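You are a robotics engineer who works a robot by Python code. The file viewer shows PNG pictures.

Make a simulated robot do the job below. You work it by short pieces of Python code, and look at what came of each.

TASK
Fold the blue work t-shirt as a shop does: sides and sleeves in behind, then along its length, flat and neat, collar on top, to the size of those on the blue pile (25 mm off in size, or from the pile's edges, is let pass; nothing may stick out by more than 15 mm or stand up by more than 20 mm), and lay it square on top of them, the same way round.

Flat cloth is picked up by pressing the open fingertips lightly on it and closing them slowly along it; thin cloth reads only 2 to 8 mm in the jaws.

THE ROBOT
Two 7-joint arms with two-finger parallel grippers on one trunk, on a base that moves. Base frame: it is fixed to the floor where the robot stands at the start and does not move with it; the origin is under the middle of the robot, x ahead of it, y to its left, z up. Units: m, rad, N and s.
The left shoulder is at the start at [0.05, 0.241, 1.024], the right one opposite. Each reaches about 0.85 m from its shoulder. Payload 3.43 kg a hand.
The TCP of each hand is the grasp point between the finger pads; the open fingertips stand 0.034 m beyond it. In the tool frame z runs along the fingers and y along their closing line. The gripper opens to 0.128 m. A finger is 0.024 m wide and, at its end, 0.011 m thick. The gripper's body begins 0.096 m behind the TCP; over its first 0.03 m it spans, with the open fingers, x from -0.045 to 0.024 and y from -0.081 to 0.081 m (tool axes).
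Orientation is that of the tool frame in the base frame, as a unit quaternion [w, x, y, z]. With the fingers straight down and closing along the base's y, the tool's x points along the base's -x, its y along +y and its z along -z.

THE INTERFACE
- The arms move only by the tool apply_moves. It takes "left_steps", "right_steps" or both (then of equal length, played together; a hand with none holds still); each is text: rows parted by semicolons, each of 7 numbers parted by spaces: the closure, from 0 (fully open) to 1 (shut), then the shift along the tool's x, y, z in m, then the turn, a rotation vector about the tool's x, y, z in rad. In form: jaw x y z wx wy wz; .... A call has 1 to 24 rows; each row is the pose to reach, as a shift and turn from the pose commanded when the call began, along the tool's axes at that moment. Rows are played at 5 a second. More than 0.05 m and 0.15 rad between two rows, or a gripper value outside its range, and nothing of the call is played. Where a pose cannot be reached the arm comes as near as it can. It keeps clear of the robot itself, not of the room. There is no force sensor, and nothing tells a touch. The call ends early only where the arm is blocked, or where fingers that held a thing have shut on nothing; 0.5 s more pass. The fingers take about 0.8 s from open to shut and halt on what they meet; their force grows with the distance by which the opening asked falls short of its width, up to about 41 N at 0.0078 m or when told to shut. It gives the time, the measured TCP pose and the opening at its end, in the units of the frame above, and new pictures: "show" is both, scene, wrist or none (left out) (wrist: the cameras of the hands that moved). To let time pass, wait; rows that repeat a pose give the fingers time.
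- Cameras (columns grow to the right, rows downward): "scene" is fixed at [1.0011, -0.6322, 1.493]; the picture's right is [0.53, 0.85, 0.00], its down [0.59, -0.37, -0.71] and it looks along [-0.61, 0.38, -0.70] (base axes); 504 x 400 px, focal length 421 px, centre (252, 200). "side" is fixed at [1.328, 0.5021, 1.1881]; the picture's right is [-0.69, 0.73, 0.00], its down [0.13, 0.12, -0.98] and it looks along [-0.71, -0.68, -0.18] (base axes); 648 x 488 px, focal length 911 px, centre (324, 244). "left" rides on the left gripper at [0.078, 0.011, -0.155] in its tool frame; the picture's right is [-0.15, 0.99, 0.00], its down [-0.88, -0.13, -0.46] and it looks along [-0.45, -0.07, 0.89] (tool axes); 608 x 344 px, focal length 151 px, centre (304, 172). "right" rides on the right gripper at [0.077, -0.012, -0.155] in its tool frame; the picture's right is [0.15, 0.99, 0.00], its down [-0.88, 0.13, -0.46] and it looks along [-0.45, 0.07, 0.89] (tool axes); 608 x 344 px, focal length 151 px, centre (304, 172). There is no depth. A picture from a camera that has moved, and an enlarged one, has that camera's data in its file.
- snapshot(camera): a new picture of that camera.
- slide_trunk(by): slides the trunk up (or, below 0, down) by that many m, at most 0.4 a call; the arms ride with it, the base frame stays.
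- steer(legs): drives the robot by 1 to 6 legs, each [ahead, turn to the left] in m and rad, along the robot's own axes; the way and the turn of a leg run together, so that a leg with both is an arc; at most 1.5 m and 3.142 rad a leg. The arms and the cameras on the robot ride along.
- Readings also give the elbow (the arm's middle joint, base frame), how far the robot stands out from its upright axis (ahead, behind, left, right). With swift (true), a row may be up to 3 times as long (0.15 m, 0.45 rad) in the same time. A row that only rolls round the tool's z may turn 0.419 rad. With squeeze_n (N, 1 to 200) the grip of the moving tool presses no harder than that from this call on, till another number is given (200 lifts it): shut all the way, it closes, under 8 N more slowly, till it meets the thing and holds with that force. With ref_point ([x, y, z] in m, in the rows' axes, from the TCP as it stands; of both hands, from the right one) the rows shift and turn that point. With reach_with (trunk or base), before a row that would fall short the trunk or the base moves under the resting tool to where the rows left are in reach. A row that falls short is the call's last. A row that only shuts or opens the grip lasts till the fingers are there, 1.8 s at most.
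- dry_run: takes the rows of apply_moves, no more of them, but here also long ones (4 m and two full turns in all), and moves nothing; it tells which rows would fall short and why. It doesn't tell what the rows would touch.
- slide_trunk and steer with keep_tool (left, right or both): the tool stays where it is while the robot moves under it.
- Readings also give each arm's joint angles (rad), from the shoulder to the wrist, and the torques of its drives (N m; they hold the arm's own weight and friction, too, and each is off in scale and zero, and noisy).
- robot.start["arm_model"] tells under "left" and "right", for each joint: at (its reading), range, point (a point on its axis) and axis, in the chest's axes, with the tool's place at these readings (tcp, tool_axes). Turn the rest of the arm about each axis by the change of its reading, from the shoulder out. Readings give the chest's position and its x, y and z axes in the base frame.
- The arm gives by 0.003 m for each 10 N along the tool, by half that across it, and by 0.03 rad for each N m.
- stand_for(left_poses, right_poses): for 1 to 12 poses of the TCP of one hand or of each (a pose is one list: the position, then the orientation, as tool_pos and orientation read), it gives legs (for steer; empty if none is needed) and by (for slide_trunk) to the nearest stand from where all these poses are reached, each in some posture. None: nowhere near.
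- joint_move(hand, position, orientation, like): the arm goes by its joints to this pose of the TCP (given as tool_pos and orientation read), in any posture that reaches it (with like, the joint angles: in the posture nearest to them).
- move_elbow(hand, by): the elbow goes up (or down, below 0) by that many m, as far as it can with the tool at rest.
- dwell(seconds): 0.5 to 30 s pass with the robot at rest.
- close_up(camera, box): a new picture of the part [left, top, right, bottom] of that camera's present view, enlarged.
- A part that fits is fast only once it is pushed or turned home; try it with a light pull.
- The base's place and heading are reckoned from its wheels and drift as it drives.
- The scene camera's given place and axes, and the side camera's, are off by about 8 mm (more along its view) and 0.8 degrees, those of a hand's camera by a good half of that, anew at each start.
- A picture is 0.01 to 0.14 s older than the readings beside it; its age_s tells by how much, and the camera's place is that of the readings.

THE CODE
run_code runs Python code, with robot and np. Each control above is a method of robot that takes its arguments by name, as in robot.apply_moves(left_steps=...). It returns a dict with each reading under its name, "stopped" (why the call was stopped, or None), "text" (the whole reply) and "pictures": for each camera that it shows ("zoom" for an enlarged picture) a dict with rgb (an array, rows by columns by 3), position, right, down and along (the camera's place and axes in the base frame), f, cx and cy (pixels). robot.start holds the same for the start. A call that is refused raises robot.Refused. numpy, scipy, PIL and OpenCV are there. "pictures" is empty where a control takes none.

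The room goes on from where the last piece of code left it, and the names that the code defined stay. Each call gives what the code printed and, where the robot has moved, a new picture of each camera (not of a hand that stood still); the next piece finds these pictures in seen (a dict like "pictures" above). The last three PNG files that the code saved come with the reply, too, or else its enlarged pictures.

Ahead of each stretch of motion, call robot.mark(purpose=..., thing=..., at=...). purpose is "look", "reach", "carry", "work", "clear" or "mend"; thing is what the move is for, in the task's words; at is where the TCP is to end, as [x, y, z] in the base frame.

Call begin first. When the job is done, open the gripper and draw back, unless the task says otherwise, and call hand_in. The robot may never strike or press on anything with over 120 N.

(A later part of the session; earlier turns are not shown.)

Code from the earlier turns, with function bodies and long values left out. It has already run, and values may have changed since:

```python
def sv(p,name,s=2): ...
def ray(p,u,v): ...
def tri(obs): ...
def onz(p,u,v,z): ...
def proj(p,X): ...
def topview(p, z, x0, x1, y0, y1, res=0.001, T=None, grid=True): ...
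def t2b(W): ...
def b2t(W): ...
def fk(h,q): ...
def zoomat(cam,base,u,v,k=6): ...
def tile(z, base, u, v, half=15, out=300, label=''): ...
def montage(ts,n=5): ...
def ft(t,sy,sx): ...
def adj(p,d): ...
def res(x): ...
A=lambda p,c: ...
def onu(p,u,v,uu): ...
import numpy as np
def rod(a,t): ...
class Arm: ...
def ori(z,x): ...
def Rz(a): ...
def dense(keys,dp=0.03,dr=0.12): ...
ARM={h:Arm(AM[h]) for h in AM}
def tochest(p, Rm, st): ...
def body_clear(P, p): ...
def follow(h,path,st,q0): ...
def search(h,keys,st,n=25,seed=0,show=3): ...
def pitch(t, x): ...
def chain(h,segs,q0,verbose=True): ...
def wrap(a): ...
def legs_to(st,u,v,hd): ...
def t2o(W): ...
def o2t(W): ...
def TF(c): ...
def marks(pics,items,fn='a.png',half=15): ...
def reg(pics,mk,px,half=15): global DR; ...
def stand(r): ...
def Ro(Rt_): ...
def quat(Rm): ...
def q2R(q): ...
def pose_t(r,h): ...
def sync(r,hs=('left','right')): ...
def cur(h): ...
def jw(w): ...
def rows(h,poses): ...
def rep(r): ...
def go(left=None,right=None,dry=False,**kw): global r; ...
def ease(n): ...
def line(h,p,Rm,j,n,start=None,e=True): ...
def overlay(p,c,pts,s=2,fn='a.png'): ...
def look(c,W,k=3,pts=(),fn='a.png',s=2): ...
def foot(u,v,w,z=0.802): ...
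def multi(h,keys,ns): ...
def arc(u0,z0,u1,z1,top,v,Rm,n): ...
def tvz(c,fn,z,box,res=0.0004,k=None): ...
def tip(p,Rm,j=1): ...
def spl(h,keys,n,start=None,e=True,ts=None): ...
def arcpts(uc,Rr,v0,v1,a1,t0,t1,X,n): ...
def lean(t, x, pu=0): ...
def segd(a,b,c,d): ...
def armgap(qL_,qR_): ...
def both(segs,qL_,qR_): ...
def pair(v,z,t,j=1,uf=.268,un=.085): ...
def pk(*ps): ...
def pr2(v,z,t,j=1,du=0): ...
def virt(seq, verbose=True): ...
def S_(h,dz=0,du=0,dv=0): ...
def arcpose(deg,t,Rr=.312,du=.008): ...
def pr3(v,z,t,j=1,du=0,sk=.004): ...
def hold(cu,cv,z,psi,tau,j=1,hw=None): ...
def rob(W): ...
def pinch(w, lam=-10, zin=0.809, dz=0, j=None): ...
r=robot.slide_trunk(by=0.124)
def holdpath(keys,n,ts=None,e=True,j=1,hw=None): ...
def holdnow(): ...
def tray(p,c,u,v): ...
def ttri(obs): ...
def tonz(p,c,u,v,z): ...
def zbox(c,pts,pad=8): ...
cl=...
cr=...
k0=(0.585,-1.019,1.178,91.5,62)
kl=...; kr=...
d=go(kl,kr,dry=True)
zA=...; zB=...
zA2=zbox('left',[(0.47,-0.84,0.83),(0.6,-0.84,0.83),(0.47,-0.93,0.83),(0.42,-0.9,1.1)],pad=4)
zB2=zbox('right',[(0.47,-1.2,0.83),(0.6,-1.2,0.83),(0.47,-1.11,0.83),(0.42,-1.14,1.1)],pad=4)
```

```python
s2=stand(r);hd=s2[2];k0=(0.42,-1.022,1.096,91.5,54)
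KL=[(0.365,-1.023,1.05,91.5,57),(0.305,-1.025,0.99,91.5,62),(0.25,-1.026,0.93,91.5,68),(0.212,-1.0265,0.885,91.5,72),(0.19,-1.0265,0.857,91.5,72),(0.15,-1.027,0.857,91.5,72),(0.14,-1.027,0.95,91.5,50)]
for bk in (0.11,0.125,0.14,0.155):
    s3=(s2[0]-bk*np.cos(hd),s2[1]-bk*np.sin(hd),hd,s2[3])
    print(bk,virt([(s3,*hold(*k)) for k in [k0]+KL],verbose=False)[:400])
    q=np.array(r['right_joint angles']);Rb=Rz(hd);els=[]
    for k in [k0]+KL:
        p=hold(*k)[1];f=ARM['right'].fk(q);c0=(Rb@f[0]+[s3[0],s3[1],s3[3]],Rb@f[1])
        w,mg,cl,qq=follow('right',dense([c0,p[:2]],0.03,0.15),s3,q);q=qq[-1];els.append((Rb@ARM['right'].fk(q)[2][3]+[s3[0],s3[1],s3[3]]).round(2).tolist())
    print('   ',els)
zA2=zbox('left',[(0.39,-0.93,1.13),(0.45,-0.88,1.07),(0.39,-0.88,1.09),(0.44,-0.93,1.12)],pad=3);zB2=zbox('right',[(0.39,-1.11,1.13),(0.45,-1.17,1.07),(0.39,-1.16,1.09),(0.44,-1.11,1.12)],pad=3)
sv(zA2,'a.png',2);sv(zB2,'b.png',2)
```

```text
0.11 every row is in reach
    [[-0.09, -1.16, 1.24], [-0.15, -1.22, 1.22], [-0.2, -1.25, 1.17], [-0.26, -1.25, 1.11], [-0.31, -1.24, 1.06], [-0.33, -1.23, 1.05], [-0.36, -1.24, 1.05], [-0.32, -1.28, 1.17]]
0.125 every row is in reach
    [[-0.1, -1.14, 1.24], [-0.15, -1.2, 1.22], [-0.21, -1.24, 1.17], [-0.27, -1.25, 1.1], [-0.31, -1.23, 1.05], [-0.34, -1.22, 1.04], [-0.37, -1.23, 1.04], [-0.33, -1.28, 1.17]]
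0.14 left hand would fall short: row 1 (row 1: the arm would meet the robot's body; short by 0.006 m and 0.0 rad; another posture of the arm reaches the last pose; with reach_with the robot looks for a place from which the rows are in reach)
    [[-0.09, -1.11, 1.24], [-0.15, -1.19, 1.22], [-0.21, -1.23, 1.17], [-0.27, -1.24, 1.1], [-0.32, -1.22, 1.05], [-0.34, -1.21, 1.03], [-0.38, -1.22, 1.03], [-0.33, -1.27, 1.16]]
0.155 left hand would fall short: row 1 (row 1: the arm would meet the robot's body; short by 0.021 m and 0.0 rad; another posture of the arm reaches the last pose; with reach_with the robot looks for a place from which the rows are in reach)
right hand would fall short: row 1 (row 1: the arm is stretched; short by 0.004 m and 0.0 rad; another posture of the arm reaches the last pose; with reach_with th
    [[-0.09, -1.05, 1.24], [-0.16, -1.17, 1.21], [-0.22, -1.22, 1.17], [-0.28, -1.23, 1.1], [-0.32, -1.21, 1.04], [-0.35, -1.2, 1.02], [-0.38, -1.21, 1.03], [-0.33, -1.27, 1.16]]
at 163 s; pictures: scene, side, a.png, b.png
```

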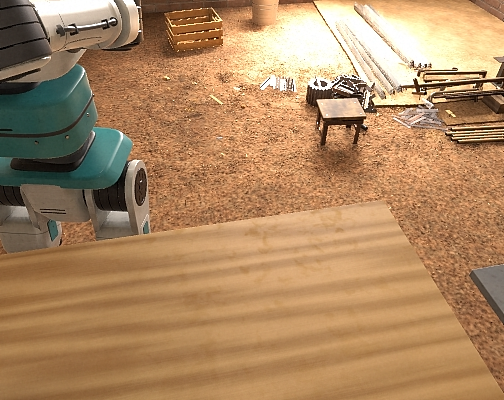

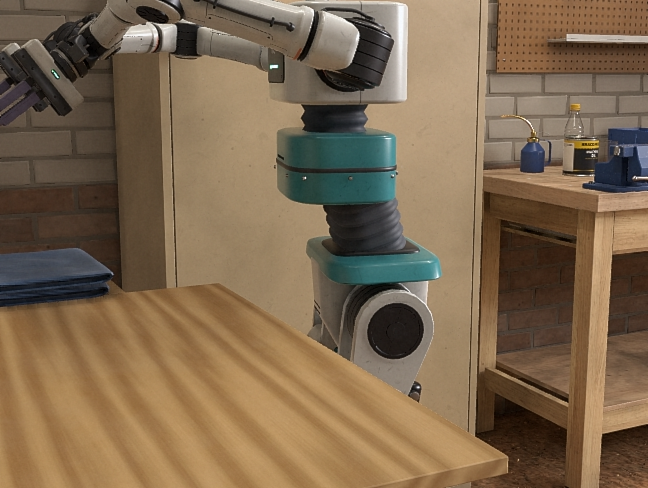

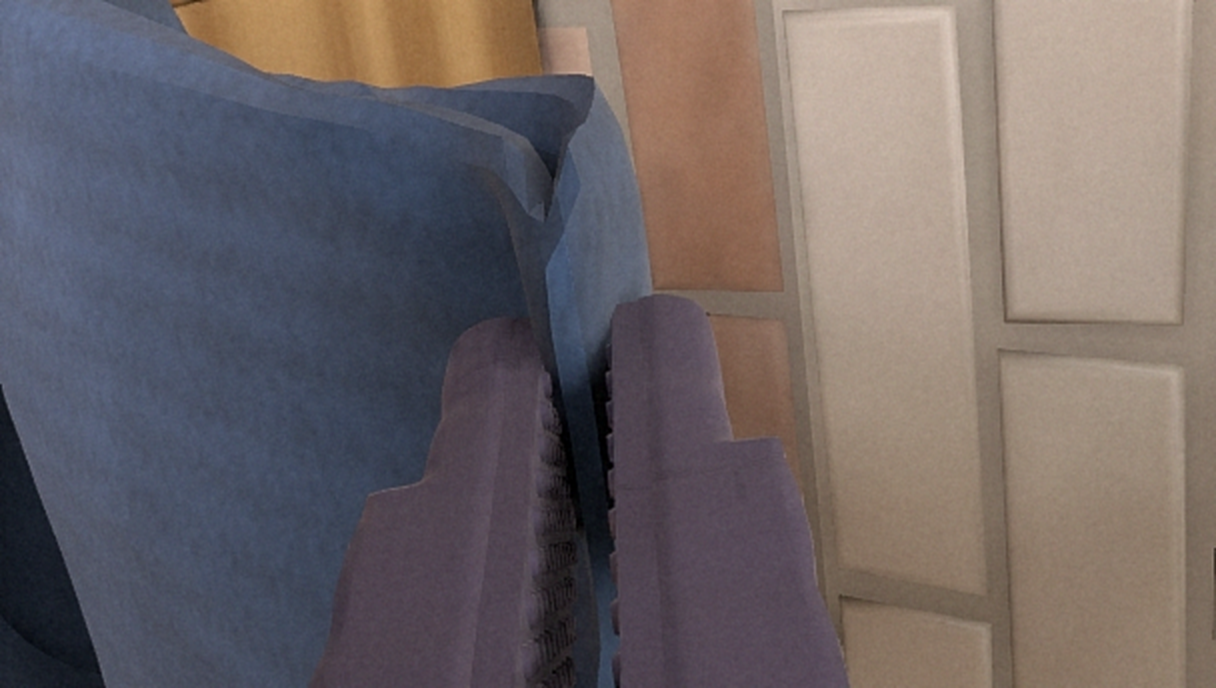

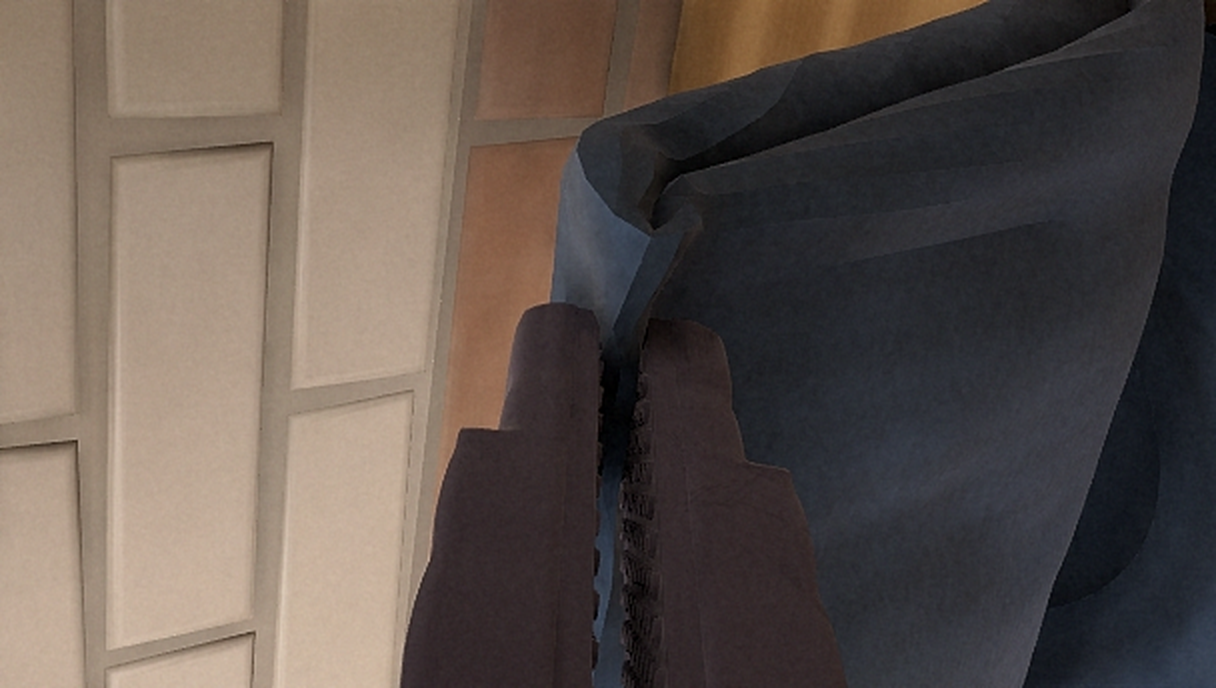

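```python
robot.mark(purpose='carry',thing='blue work t-shirt, onto the pile',at=[float(x) for x in t2o(hold(0.25,-1.026,0.925,91.5,68)[0][0])])
r=robot.steer(legs=[[-0.125,0]],keep_tool='both');sync(r);rep(r);print(r['text'][:200])
k0,hw0=holdnow();print(np.round(k0,4),hw0)
kl,kr=holdpath([k0,(0.365,-1.023,1.048,91.5,57),(0.305,-1.025,0.987,91.5,62),(0.25,-1.026,0.925,91.5,68)],13)
d=go(kl,kr,dry=True)
if 'every row' in d['text'] and r['stopped'] is None:
    go(kl,kr,show='wrist');print(r['stands out'],o2t(r['right_elbow']))
    PP=[(0.25,-0.86,0.93),(0.25,-1.19,0.93),(0.58,-0.85,0.83),(0.58,-1.19,0.83),(0.25,-0.86,0.82),(0.25,-1.19,0.82)]
    zA=zbox('left',PP);zB=zbox('right',PP);sv(zA,'a.png',2);sv(zB,'b.png',2)
    zC=robot.close_up(camera='side',box=[0,180,180,315])['pictures']['zoom'];sv(zC,'c.png',2)
```

```text
stopped: None t 166.2 stand [-0.341 -0.725 -0.269  1.222]
  left [ 0.3896 -0.918   1.1156] off [0. 0. 0.] ang 0.000 w 0.0064 q [ 1.72 -0.25 -1.84  0.55  1.02 -1.15 -0.29] tq [18.11, 0.65, 1.55, -3.57, -0.95, 0.19, 0.03]
  right [ 0.3952 -1.1273  1.1155] off [0. 0. 0.] ang 0.000 w 0.005 q [ 1.66  0.37 -1.66  0.73  1.58 -0.65 -1.46] tq [19.54, -0.03, 4.49, -0.18, -0.27, 1.03, 0.02]
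time: 166.2
left_tool_pos: [0.5818, -0.9802, 1.1156]
left_orientation: [0.368, 0.728, 0.514, 0.265]
left_grip_width: 0.0064
left_joint angles: [1.716, -0.248, -1.845, 0.545, 1.018, -1.147, -0.29]
left
[ 0.4199 -1.0218  1.0956 91.5393 54.0081] 0.10475582276408914
every row is in reach
stopped: None t 169.7 stand [-0.341 -0.725 -0.269  1.22 ]
  left [ 0.2155 -0.922   0.9377] off [-0.2425 -0.1845 -0.0366] ang 0.005 w 0.0064 q [ 1.43 -0.22 -2.07  1.26  0.45 -1.59  0.55] tq [14.94, -1.29, 3.99, -2.32, -0.77, -0.65, 0.0]
  right [ 0.2213 -1.132   0.938 ] off [ 0.0855 -0.2032  0.2634] ang 0.003 w 0.005 q [ 0.96  0.95 -1.36  1.66 -0.02 -0.42 -0.23] tq [12.84, 4.19, 6.32, 2.01, -0.45, 0.07, -0.12]
[0.69, 0.28, 0.3, 0.55] [-0.265 -1.247  1.111]
at 172 s; pictures: scene, right, left, side, a.png, b.png, c.png
```

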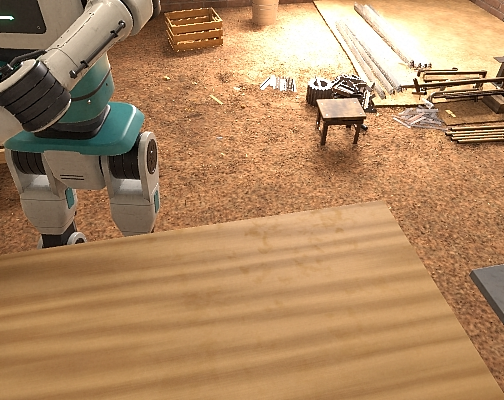

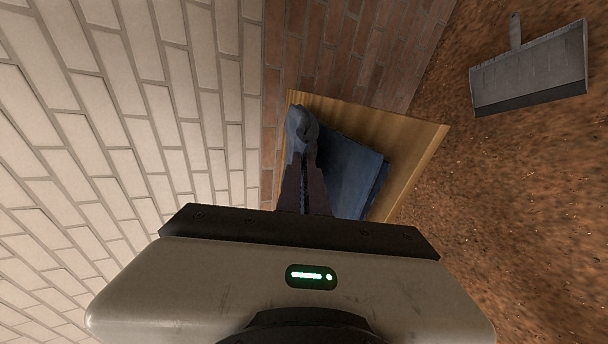

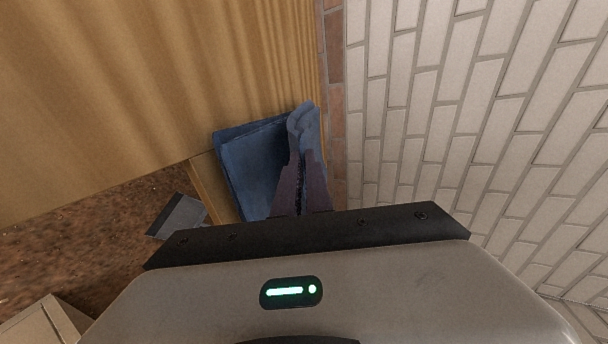

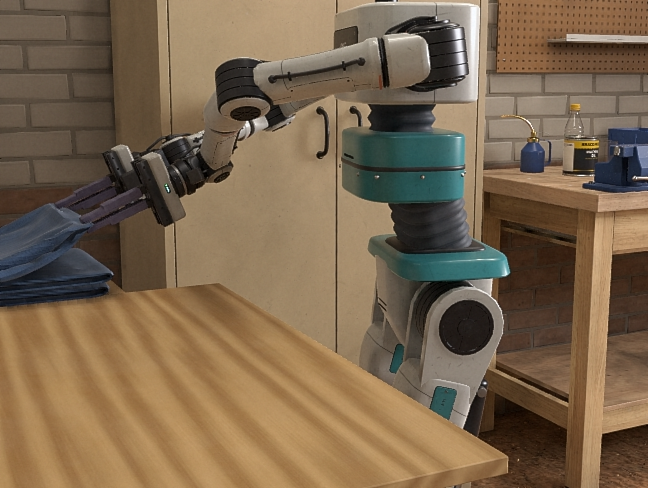

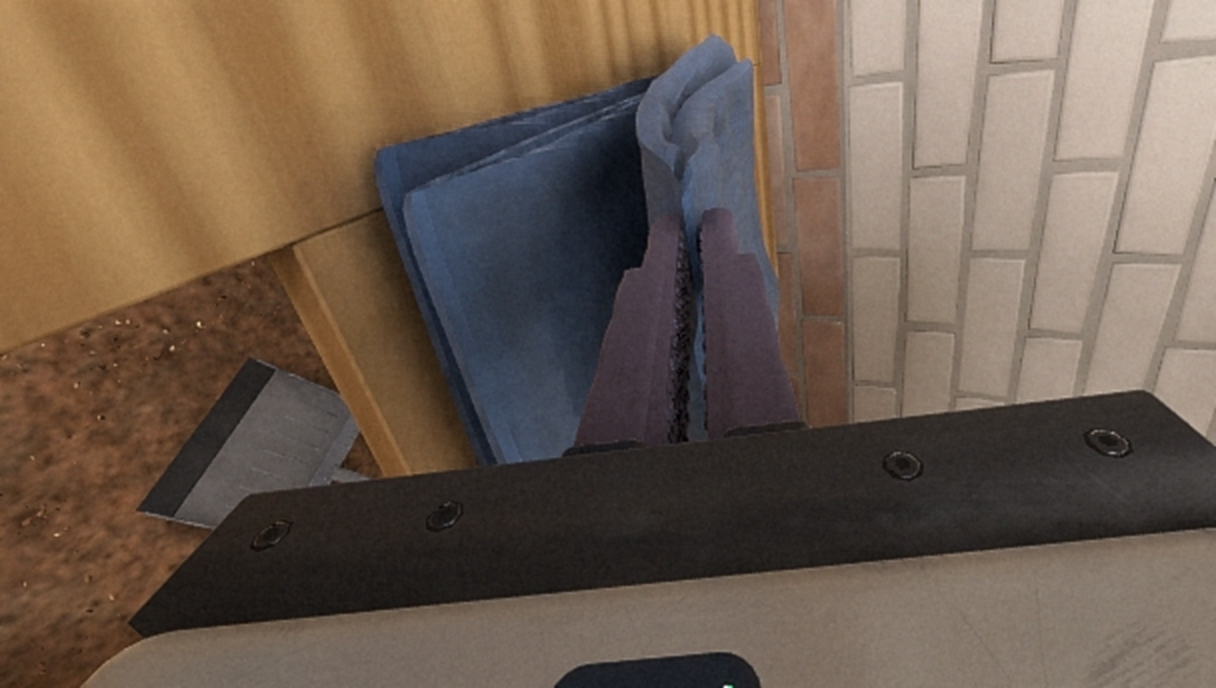

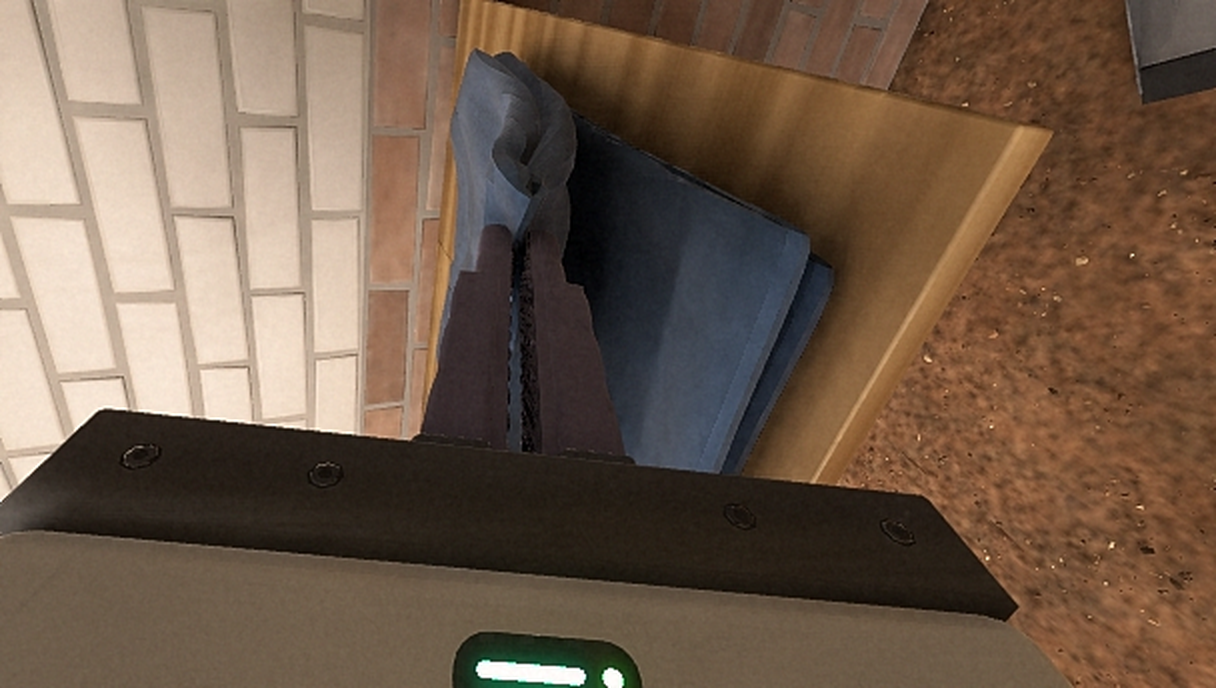

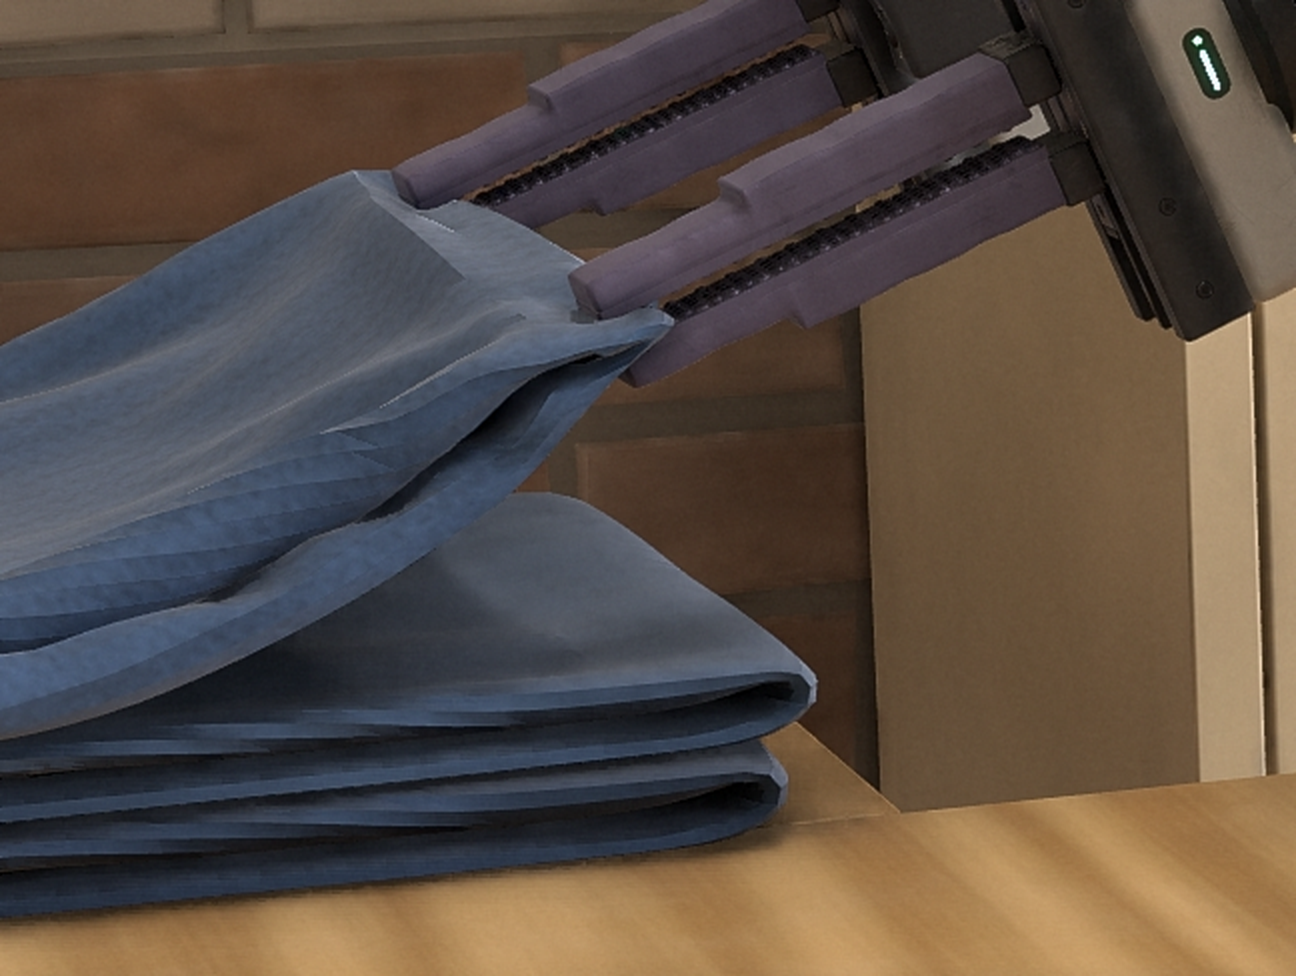

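```python
print('notch',tonz(zA,'left',293,244,0.7985),'leafNR',tonz(zB,'right',1054,130,0.7985),'leafFR',tonz(zB,'right',461,0,0.7985))
pics={c:robot.snapshot(camera=c)['pictures'][c] for c in ('left','right')}
mk=marks(pics,[('left','notch'),('right','leafNR'),('right','leafFR')])
zA2=zbox('left',[(0.53,-0.85,0.83),(0.53,-0.95,0.86),(0.25,-0.9,0.93),(0.35,-0.87,0.82)],pad=5);zB2=zbox('right',[(0.53,-1.19,0.83),(0.53,-1.09,0.86),(0.25,-1.15,0.93),(0.35,-1.17,0.82)],pad=5)
sv(zA2,'b.png',2);sv(zB2,'c.png',2)
for z in (0.835,0.85): print(z,'L hem',tonz(zA,'left',715,35,z),'L col',tonz(zA,'left',750,60,z+.012),'R hem',tonz(zB,'right',508,53,z),'R col',tonz(zB,'right',478,50,z+.012))
```

```text
notch [ 0.1826 -0.8969  0.7985] leafNR [ 0.1702 -1.2079  0.7985] leafFR [ 0.7758 -1.2057  0.7985]
0.835 L hem [ 0.5304 -0.8533  0.835 ] L col [ 0.5813 -0.8784  0.847 ] R hem [ 0.5144 -1.1788  0.835 ] R col [ 0.552  -1.1747  0.847 ]
0.85 L hem [ 0.4902 -0.8531  0.85  ] L col [ 0.5332 -0.8758  0.862 ] R hem [ 0.4765 -1.1821  0.85  ] R col [ 0.5077 -1.1786  0.862 ]
at 172 s; pictures: a.png, b.png, c.png
```

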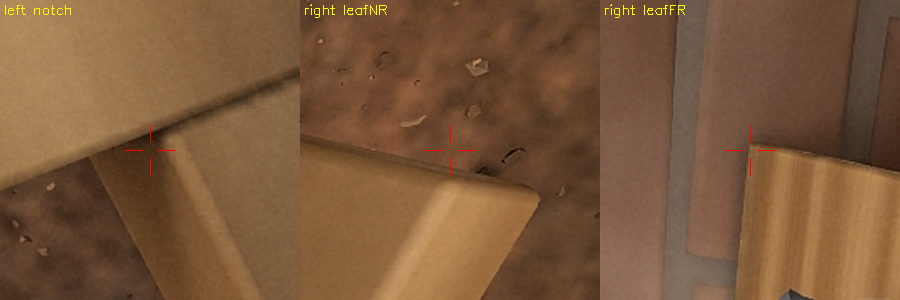

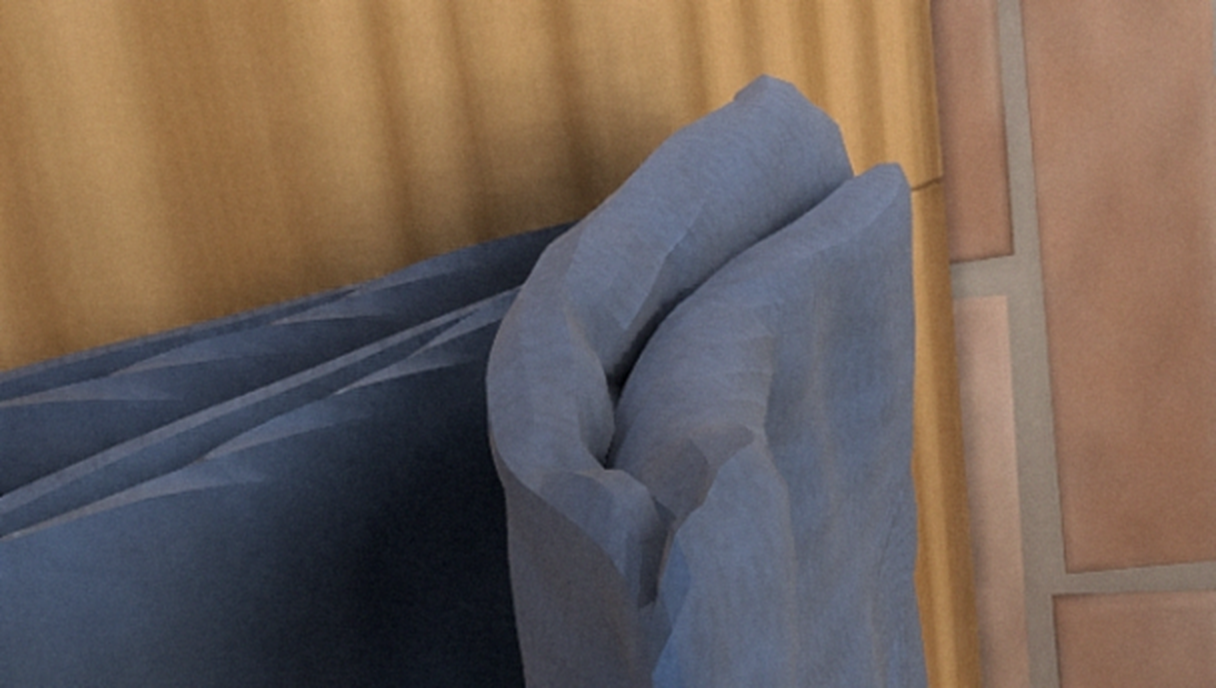

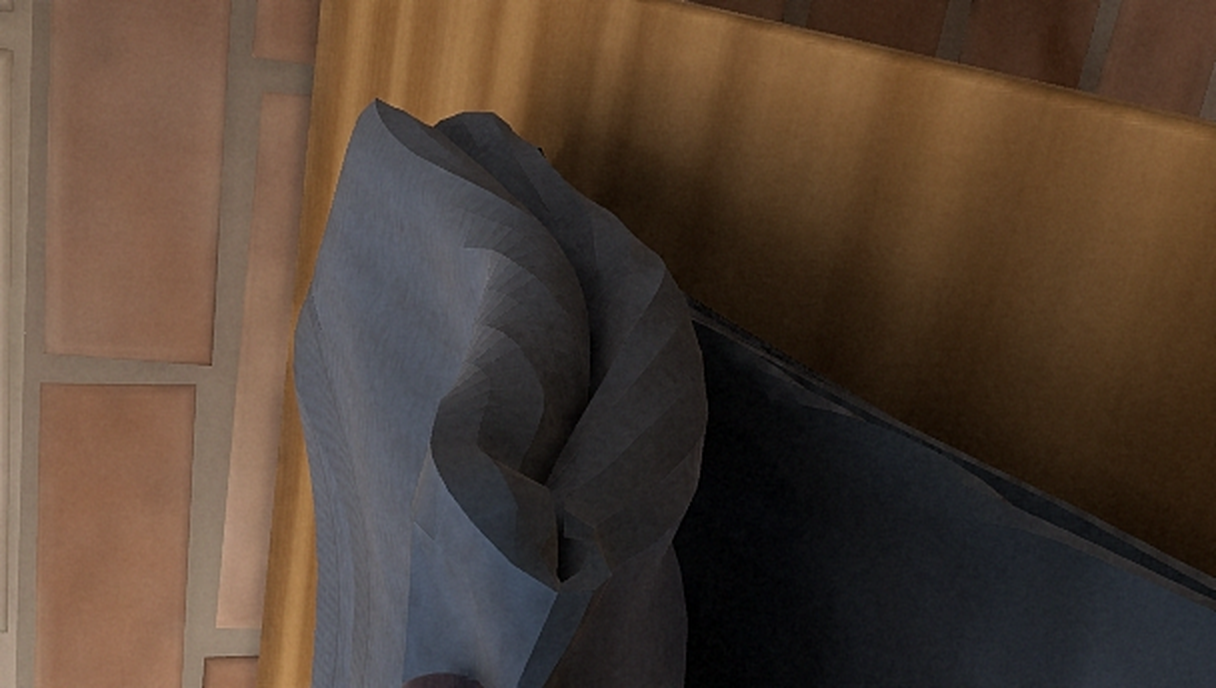

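```python
reg(pics,mk,[(165,135),(447,176),(750,142)])
k0,hw0=holdnow();print(np.round(k0,4))
kl,kr=holdpath([k0,(0.215,-1.0265,0.882,91.5,71),(0.191,-1.0265,0.851,91.5,72)],7)
d=go(kl,kr,dry=True)
if 'every row' in d['text']:
    robot.mark(purpose='carry',thing='blue work t-shirt, onto the pile',at=[float(x) for x in t2o(kl[-1][0])])
    go(kl,kr,show='wrist');print(r['stands out'],o2t(r['right_elbow']))
    PP=[(0.17,-0.86,0.87),(0.17,-1.19,0.87),(0.58,-0.85,0.86),(0.58,-1.19,0.86),(0.17,-0.86,0.80),(0.17,-1.19,0.80)]
    zA=zbox('left',PP);zB=zbox('right',PP);sv(zA,'a.png',2);sv(zB,'b.png',2)
    zC=robot.close_up(camera='side',box=[0,200,180,335])['pictures']['zoom'];sv(zC,'c.png',2)
```

```text
drift [ 0.0045 -0.0088 -0.0206] res [-0.4 -0.7  0.  -0.6  0.2 -0.2]
[ 0.249  -1.0273  0.925  92.0583 68.    ]
every row is in reach
stopped: None t 173.5 stand [-0.345 -0.732 -0.26   1.221]
  left [ 0.1561 -0.9227  0.8628] off [ 0.1488 -0.3391  1.2934] ang 0.005 w 0.0066 q [ 1.12 -0.27 -2.08  1.16  0.14 -1.7   0.58] tq [11.13, -4.23, 2.44, -0.12, -0.26, -0.37, -0.01]
  right [ 0.1611 -1.1321  0.8622] off [-0.3524  0.1942  0.6934] ang 0.003 w 0.005 q [ 0.45  0.93 -1.02  1.66 -0.67 -0.36  0.14] tq [9.38, 6.47, 4.9, 3.18, -0.26, -0.38, -0.13]
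[0.63, 0.28, 0.3, 0.55] [-0.3266 -1.2328  1.046 ]
at 174 s; pictures: scene, right, left, side, a.png, b.png, c.png
```

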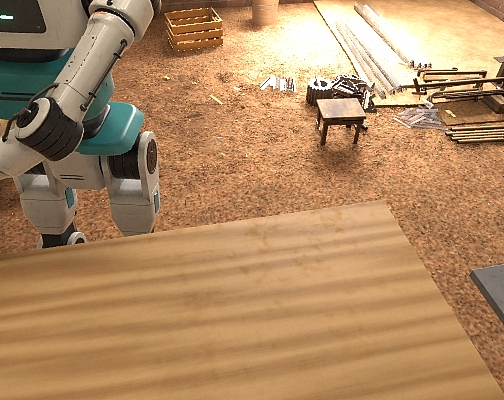

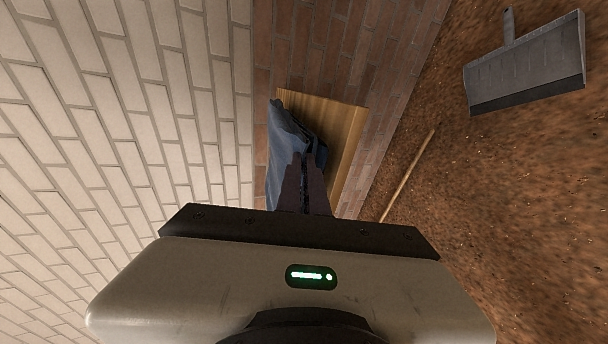

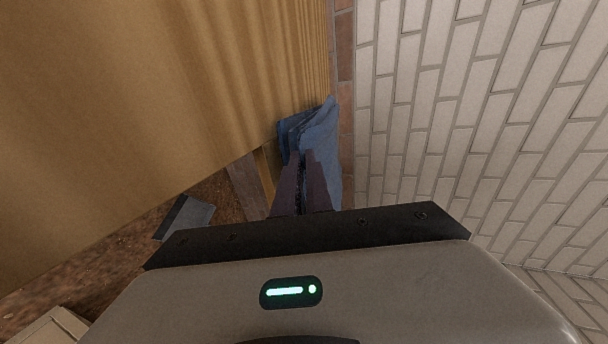

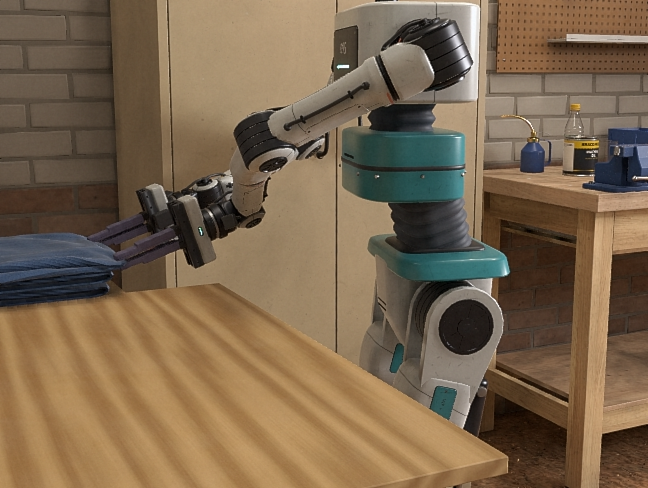

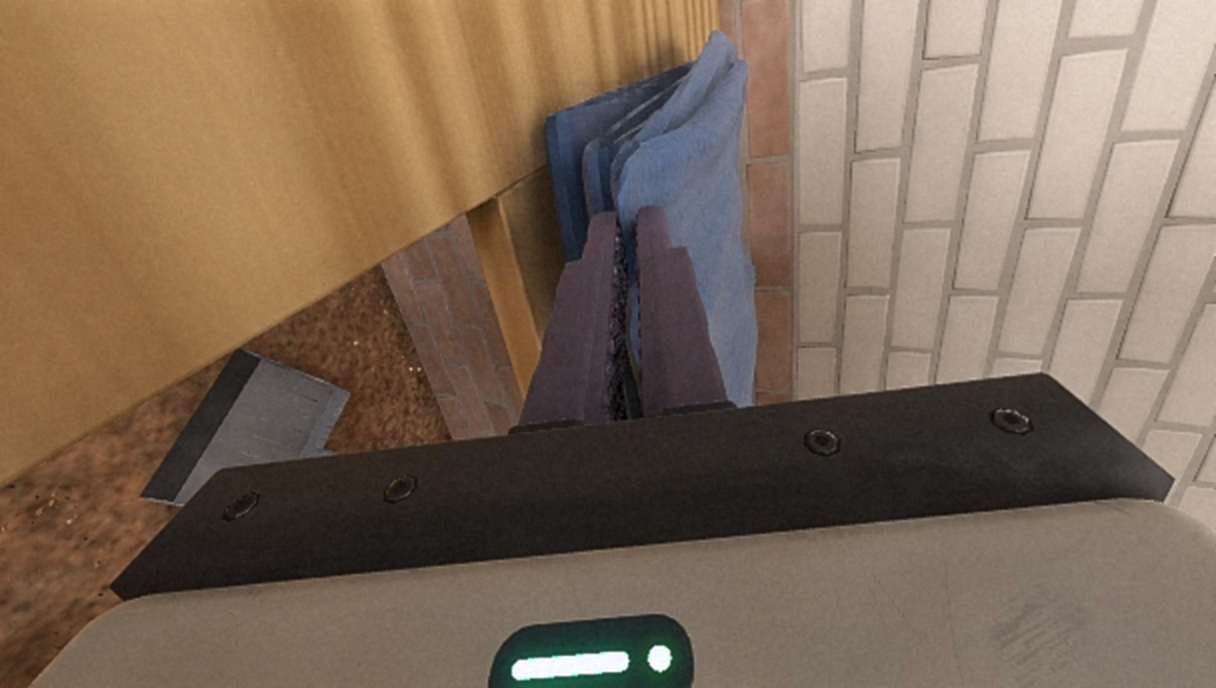

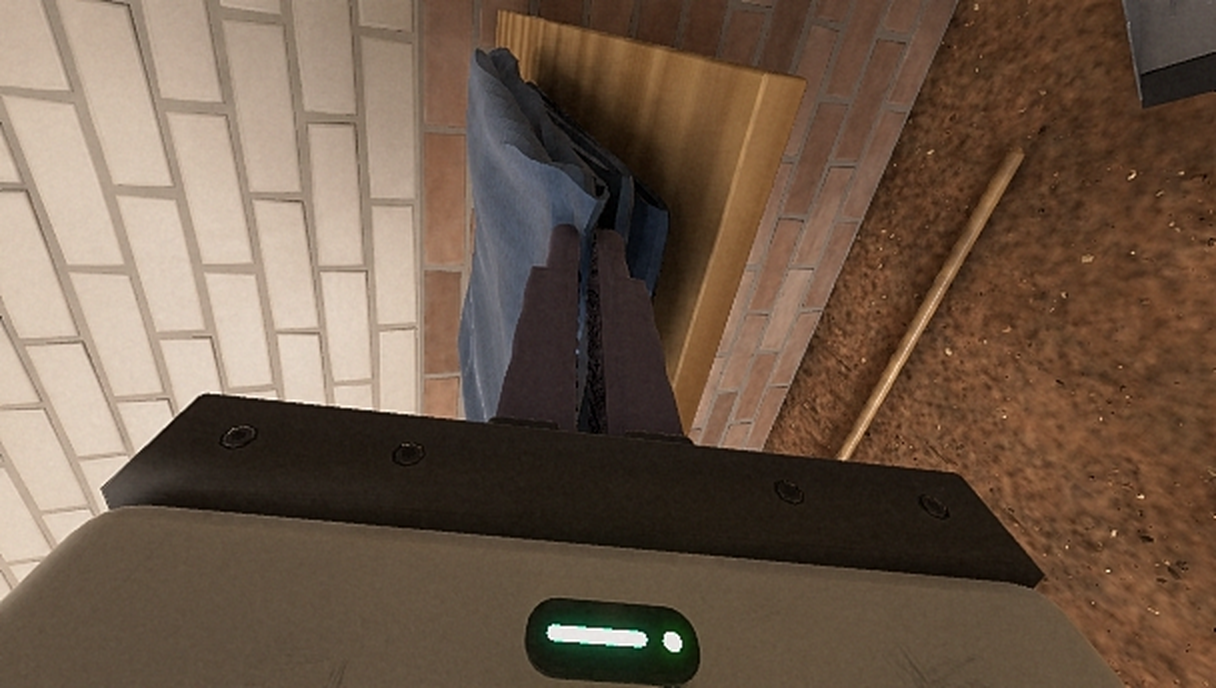

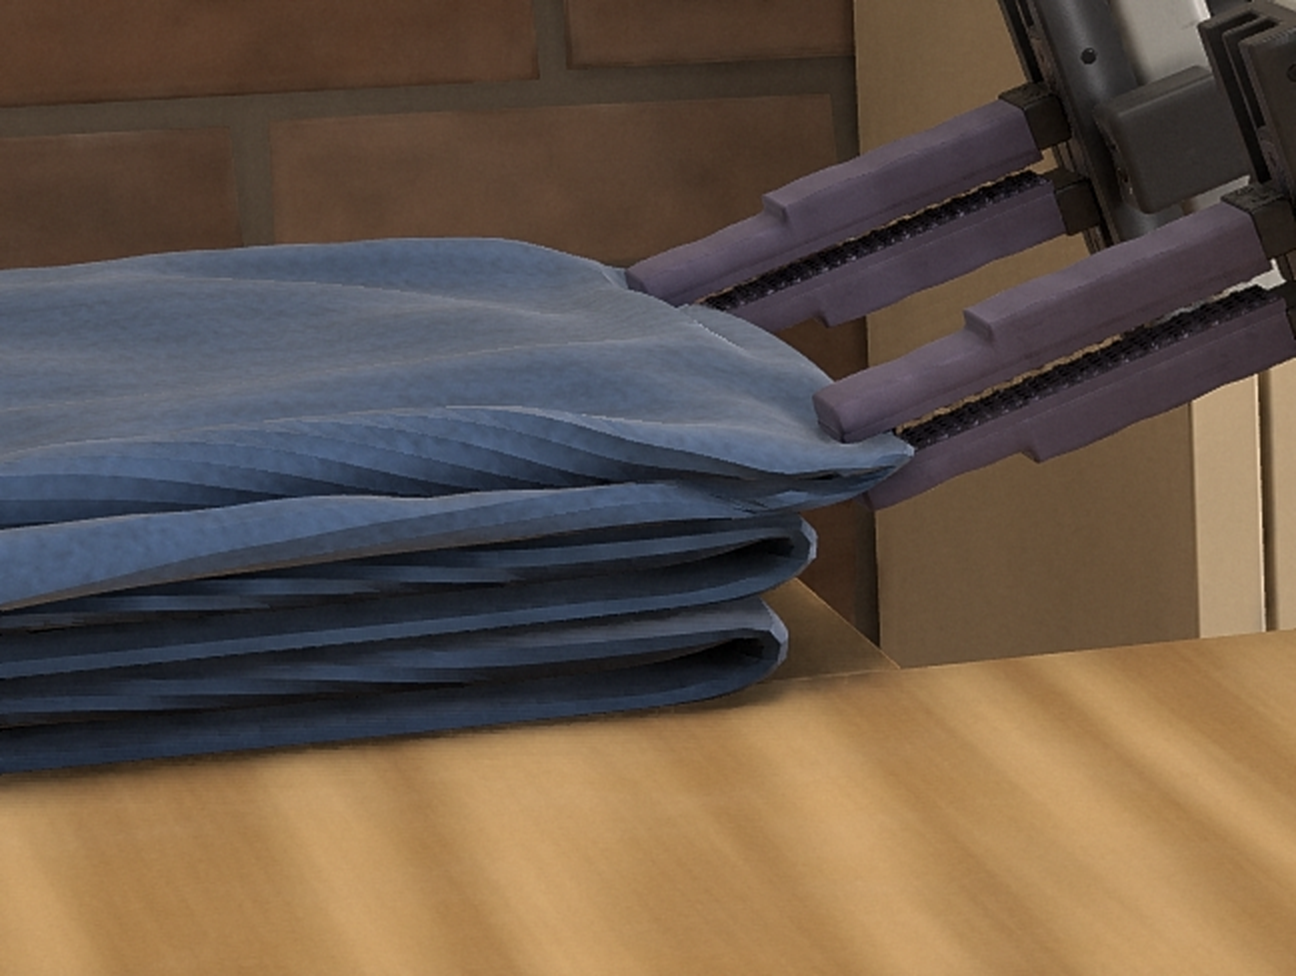

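```python
k0=(0.191,-1.0265,0.851,91.5,72);jo=jw(0.04)
a=pk(*[hold(0.191,-1.0265,0.851,91.5,72,j=jw(0.026))]*3)
b=holdpath([k0,(0.158,-1.0265,0.858,91.5,71),(0.15,-1.02,0.905,91.5,62),(0.19,-0.99,0.965,91,42),(0.235,-0.96,0.985,90,28)],17,j=jo)
kl=a[0]+b[0];kr=a[1]+b[1]
d=go(kl,kr,dry=True)
s3=stand(r);q=np.array(r['right_joint angles']);Rb=Rz(s3[2])
w,mg,cl,qq=follow('right',[p[:2] for p in kr],s3,q);print([(Rb@ARM['right'].fk(x)[2][3]+[s3[0],s3[1],s3[3]]).round(2).tolist() for x in qq[3::2]])
```

```text
every row is in reach
[[-0.34, -1.24, 1.05], [-0.35, -1.25, 1.07], [-0.34, -1.27, 1.11], [-0.33, -1.28, 1.14], [-0.29, -1.27, 1.16], [-0.25, -1.26, 1.17], [-0.21, -1.25, 1.18], [-0.18, -1.23, 1.19], [-0.15, -1.21, 1.19]]
at 174 s; pictures: scene, side
```

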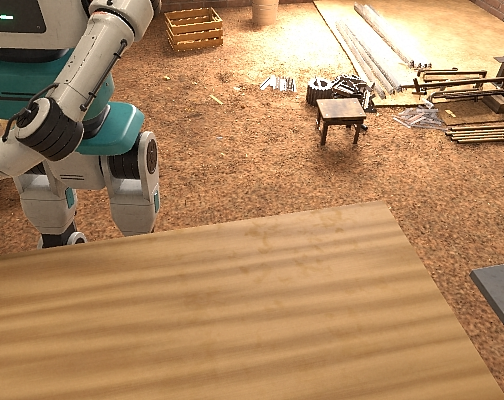

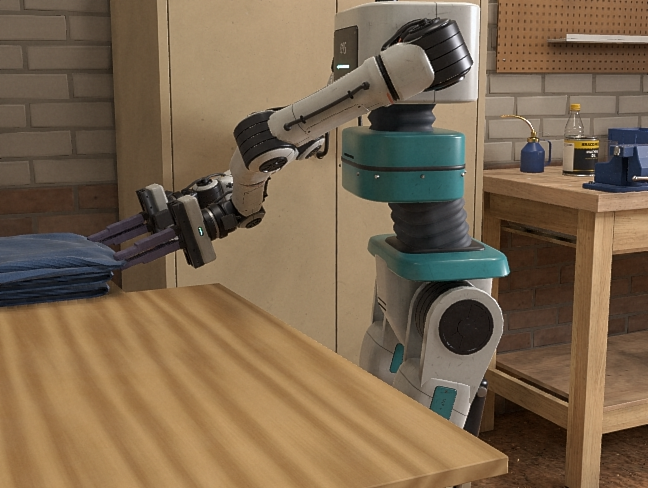

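```python
b=holdpath([k0,(0.16,-1.025,0.857,91.5,72),(0.157,-0.985,0.895,91.5,71),(0.205,-0.955,0.95,91,54),(0.235,-0.955,0.985,90,28)],17,j=jo)
kl=a[0]+b[0];kr=a[1]+b[1]
w,mg,cl,qq=follow('right',[p[:2] for p in kr],s3,q);els=np.array([Rb@ARM['right'].fk(x)[2][3]+[s3[0],s3[1],s3[3]] for x in qq]);print(els[3::2].round(3).tolist())
d=go(kl,kr,dry=True)
if 'every row' in d['text'] and els[:,1].min()>-1.256:
    robot.mark(purpose='clear',thing='blue work t-shirt',at=[float(x) for x in t2o(kl[-1][0])])
    go(kl,kr,show='wrist');print(r['stands out'],o2t(r['right_elbow']))
    tvz('left','a.png',0.85,(0.15,0.62,-1.2,-0.82),res=0.0005);tvz('right','b.png',0.85,(0.15,0.62,-1.22,-0.84),res=0.0005)
    zC=robot.close_up(camera='side',box=[0,200,180,335])['pictures']['zoom'];sv(zC,'c.png',2)
```

```text
[[-0.338, -1.236, 1.05], [-0.35, -1.243, 1.059], [-0.339, -1.25, 1.072], [-0.319, -1.255, 1.085], [-0.278, -1.255, 1.105], [-0.24, -1.25, 1.128], [-0.207, -1.239, 1.149], [-0.175, -1.223, 1.168], [-0.151, -1.206, 1.183]]
every row is in reach
stopped: None t 178.5 stand [-0.345 -0.732 -0.26   1.222]
  left [ 0.2183 -0.8502  1.0148] off [-0.7089 -0.231  -0.2202] ang 0.005 w 0.0396 q [ 1.45  0.18 -1.41  1.46  0.94 -1.66 -0.1 ] tq [15.55, -0.9, 5.37, -0.75, -0.56, 0.08, 0.03]
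  right [ 0.2186 -1.0599  1.0156] off [-0.4501  0.1301  0.5798] ang 0.008 w 0.04 q [ 1.39  0.63 -1.3   1.5   1.15 -1.32 -0.99] tq [15.23, 0.92, 6.13, 1.43, -0.42, 0.5, 0.0]
[0.67, 0.28, 0.34, 0.48] [-0.1504 -1.2056  1.181 ]
at 178 s; pictures: scene, right, left, side, a.png, b.png, c.png
```

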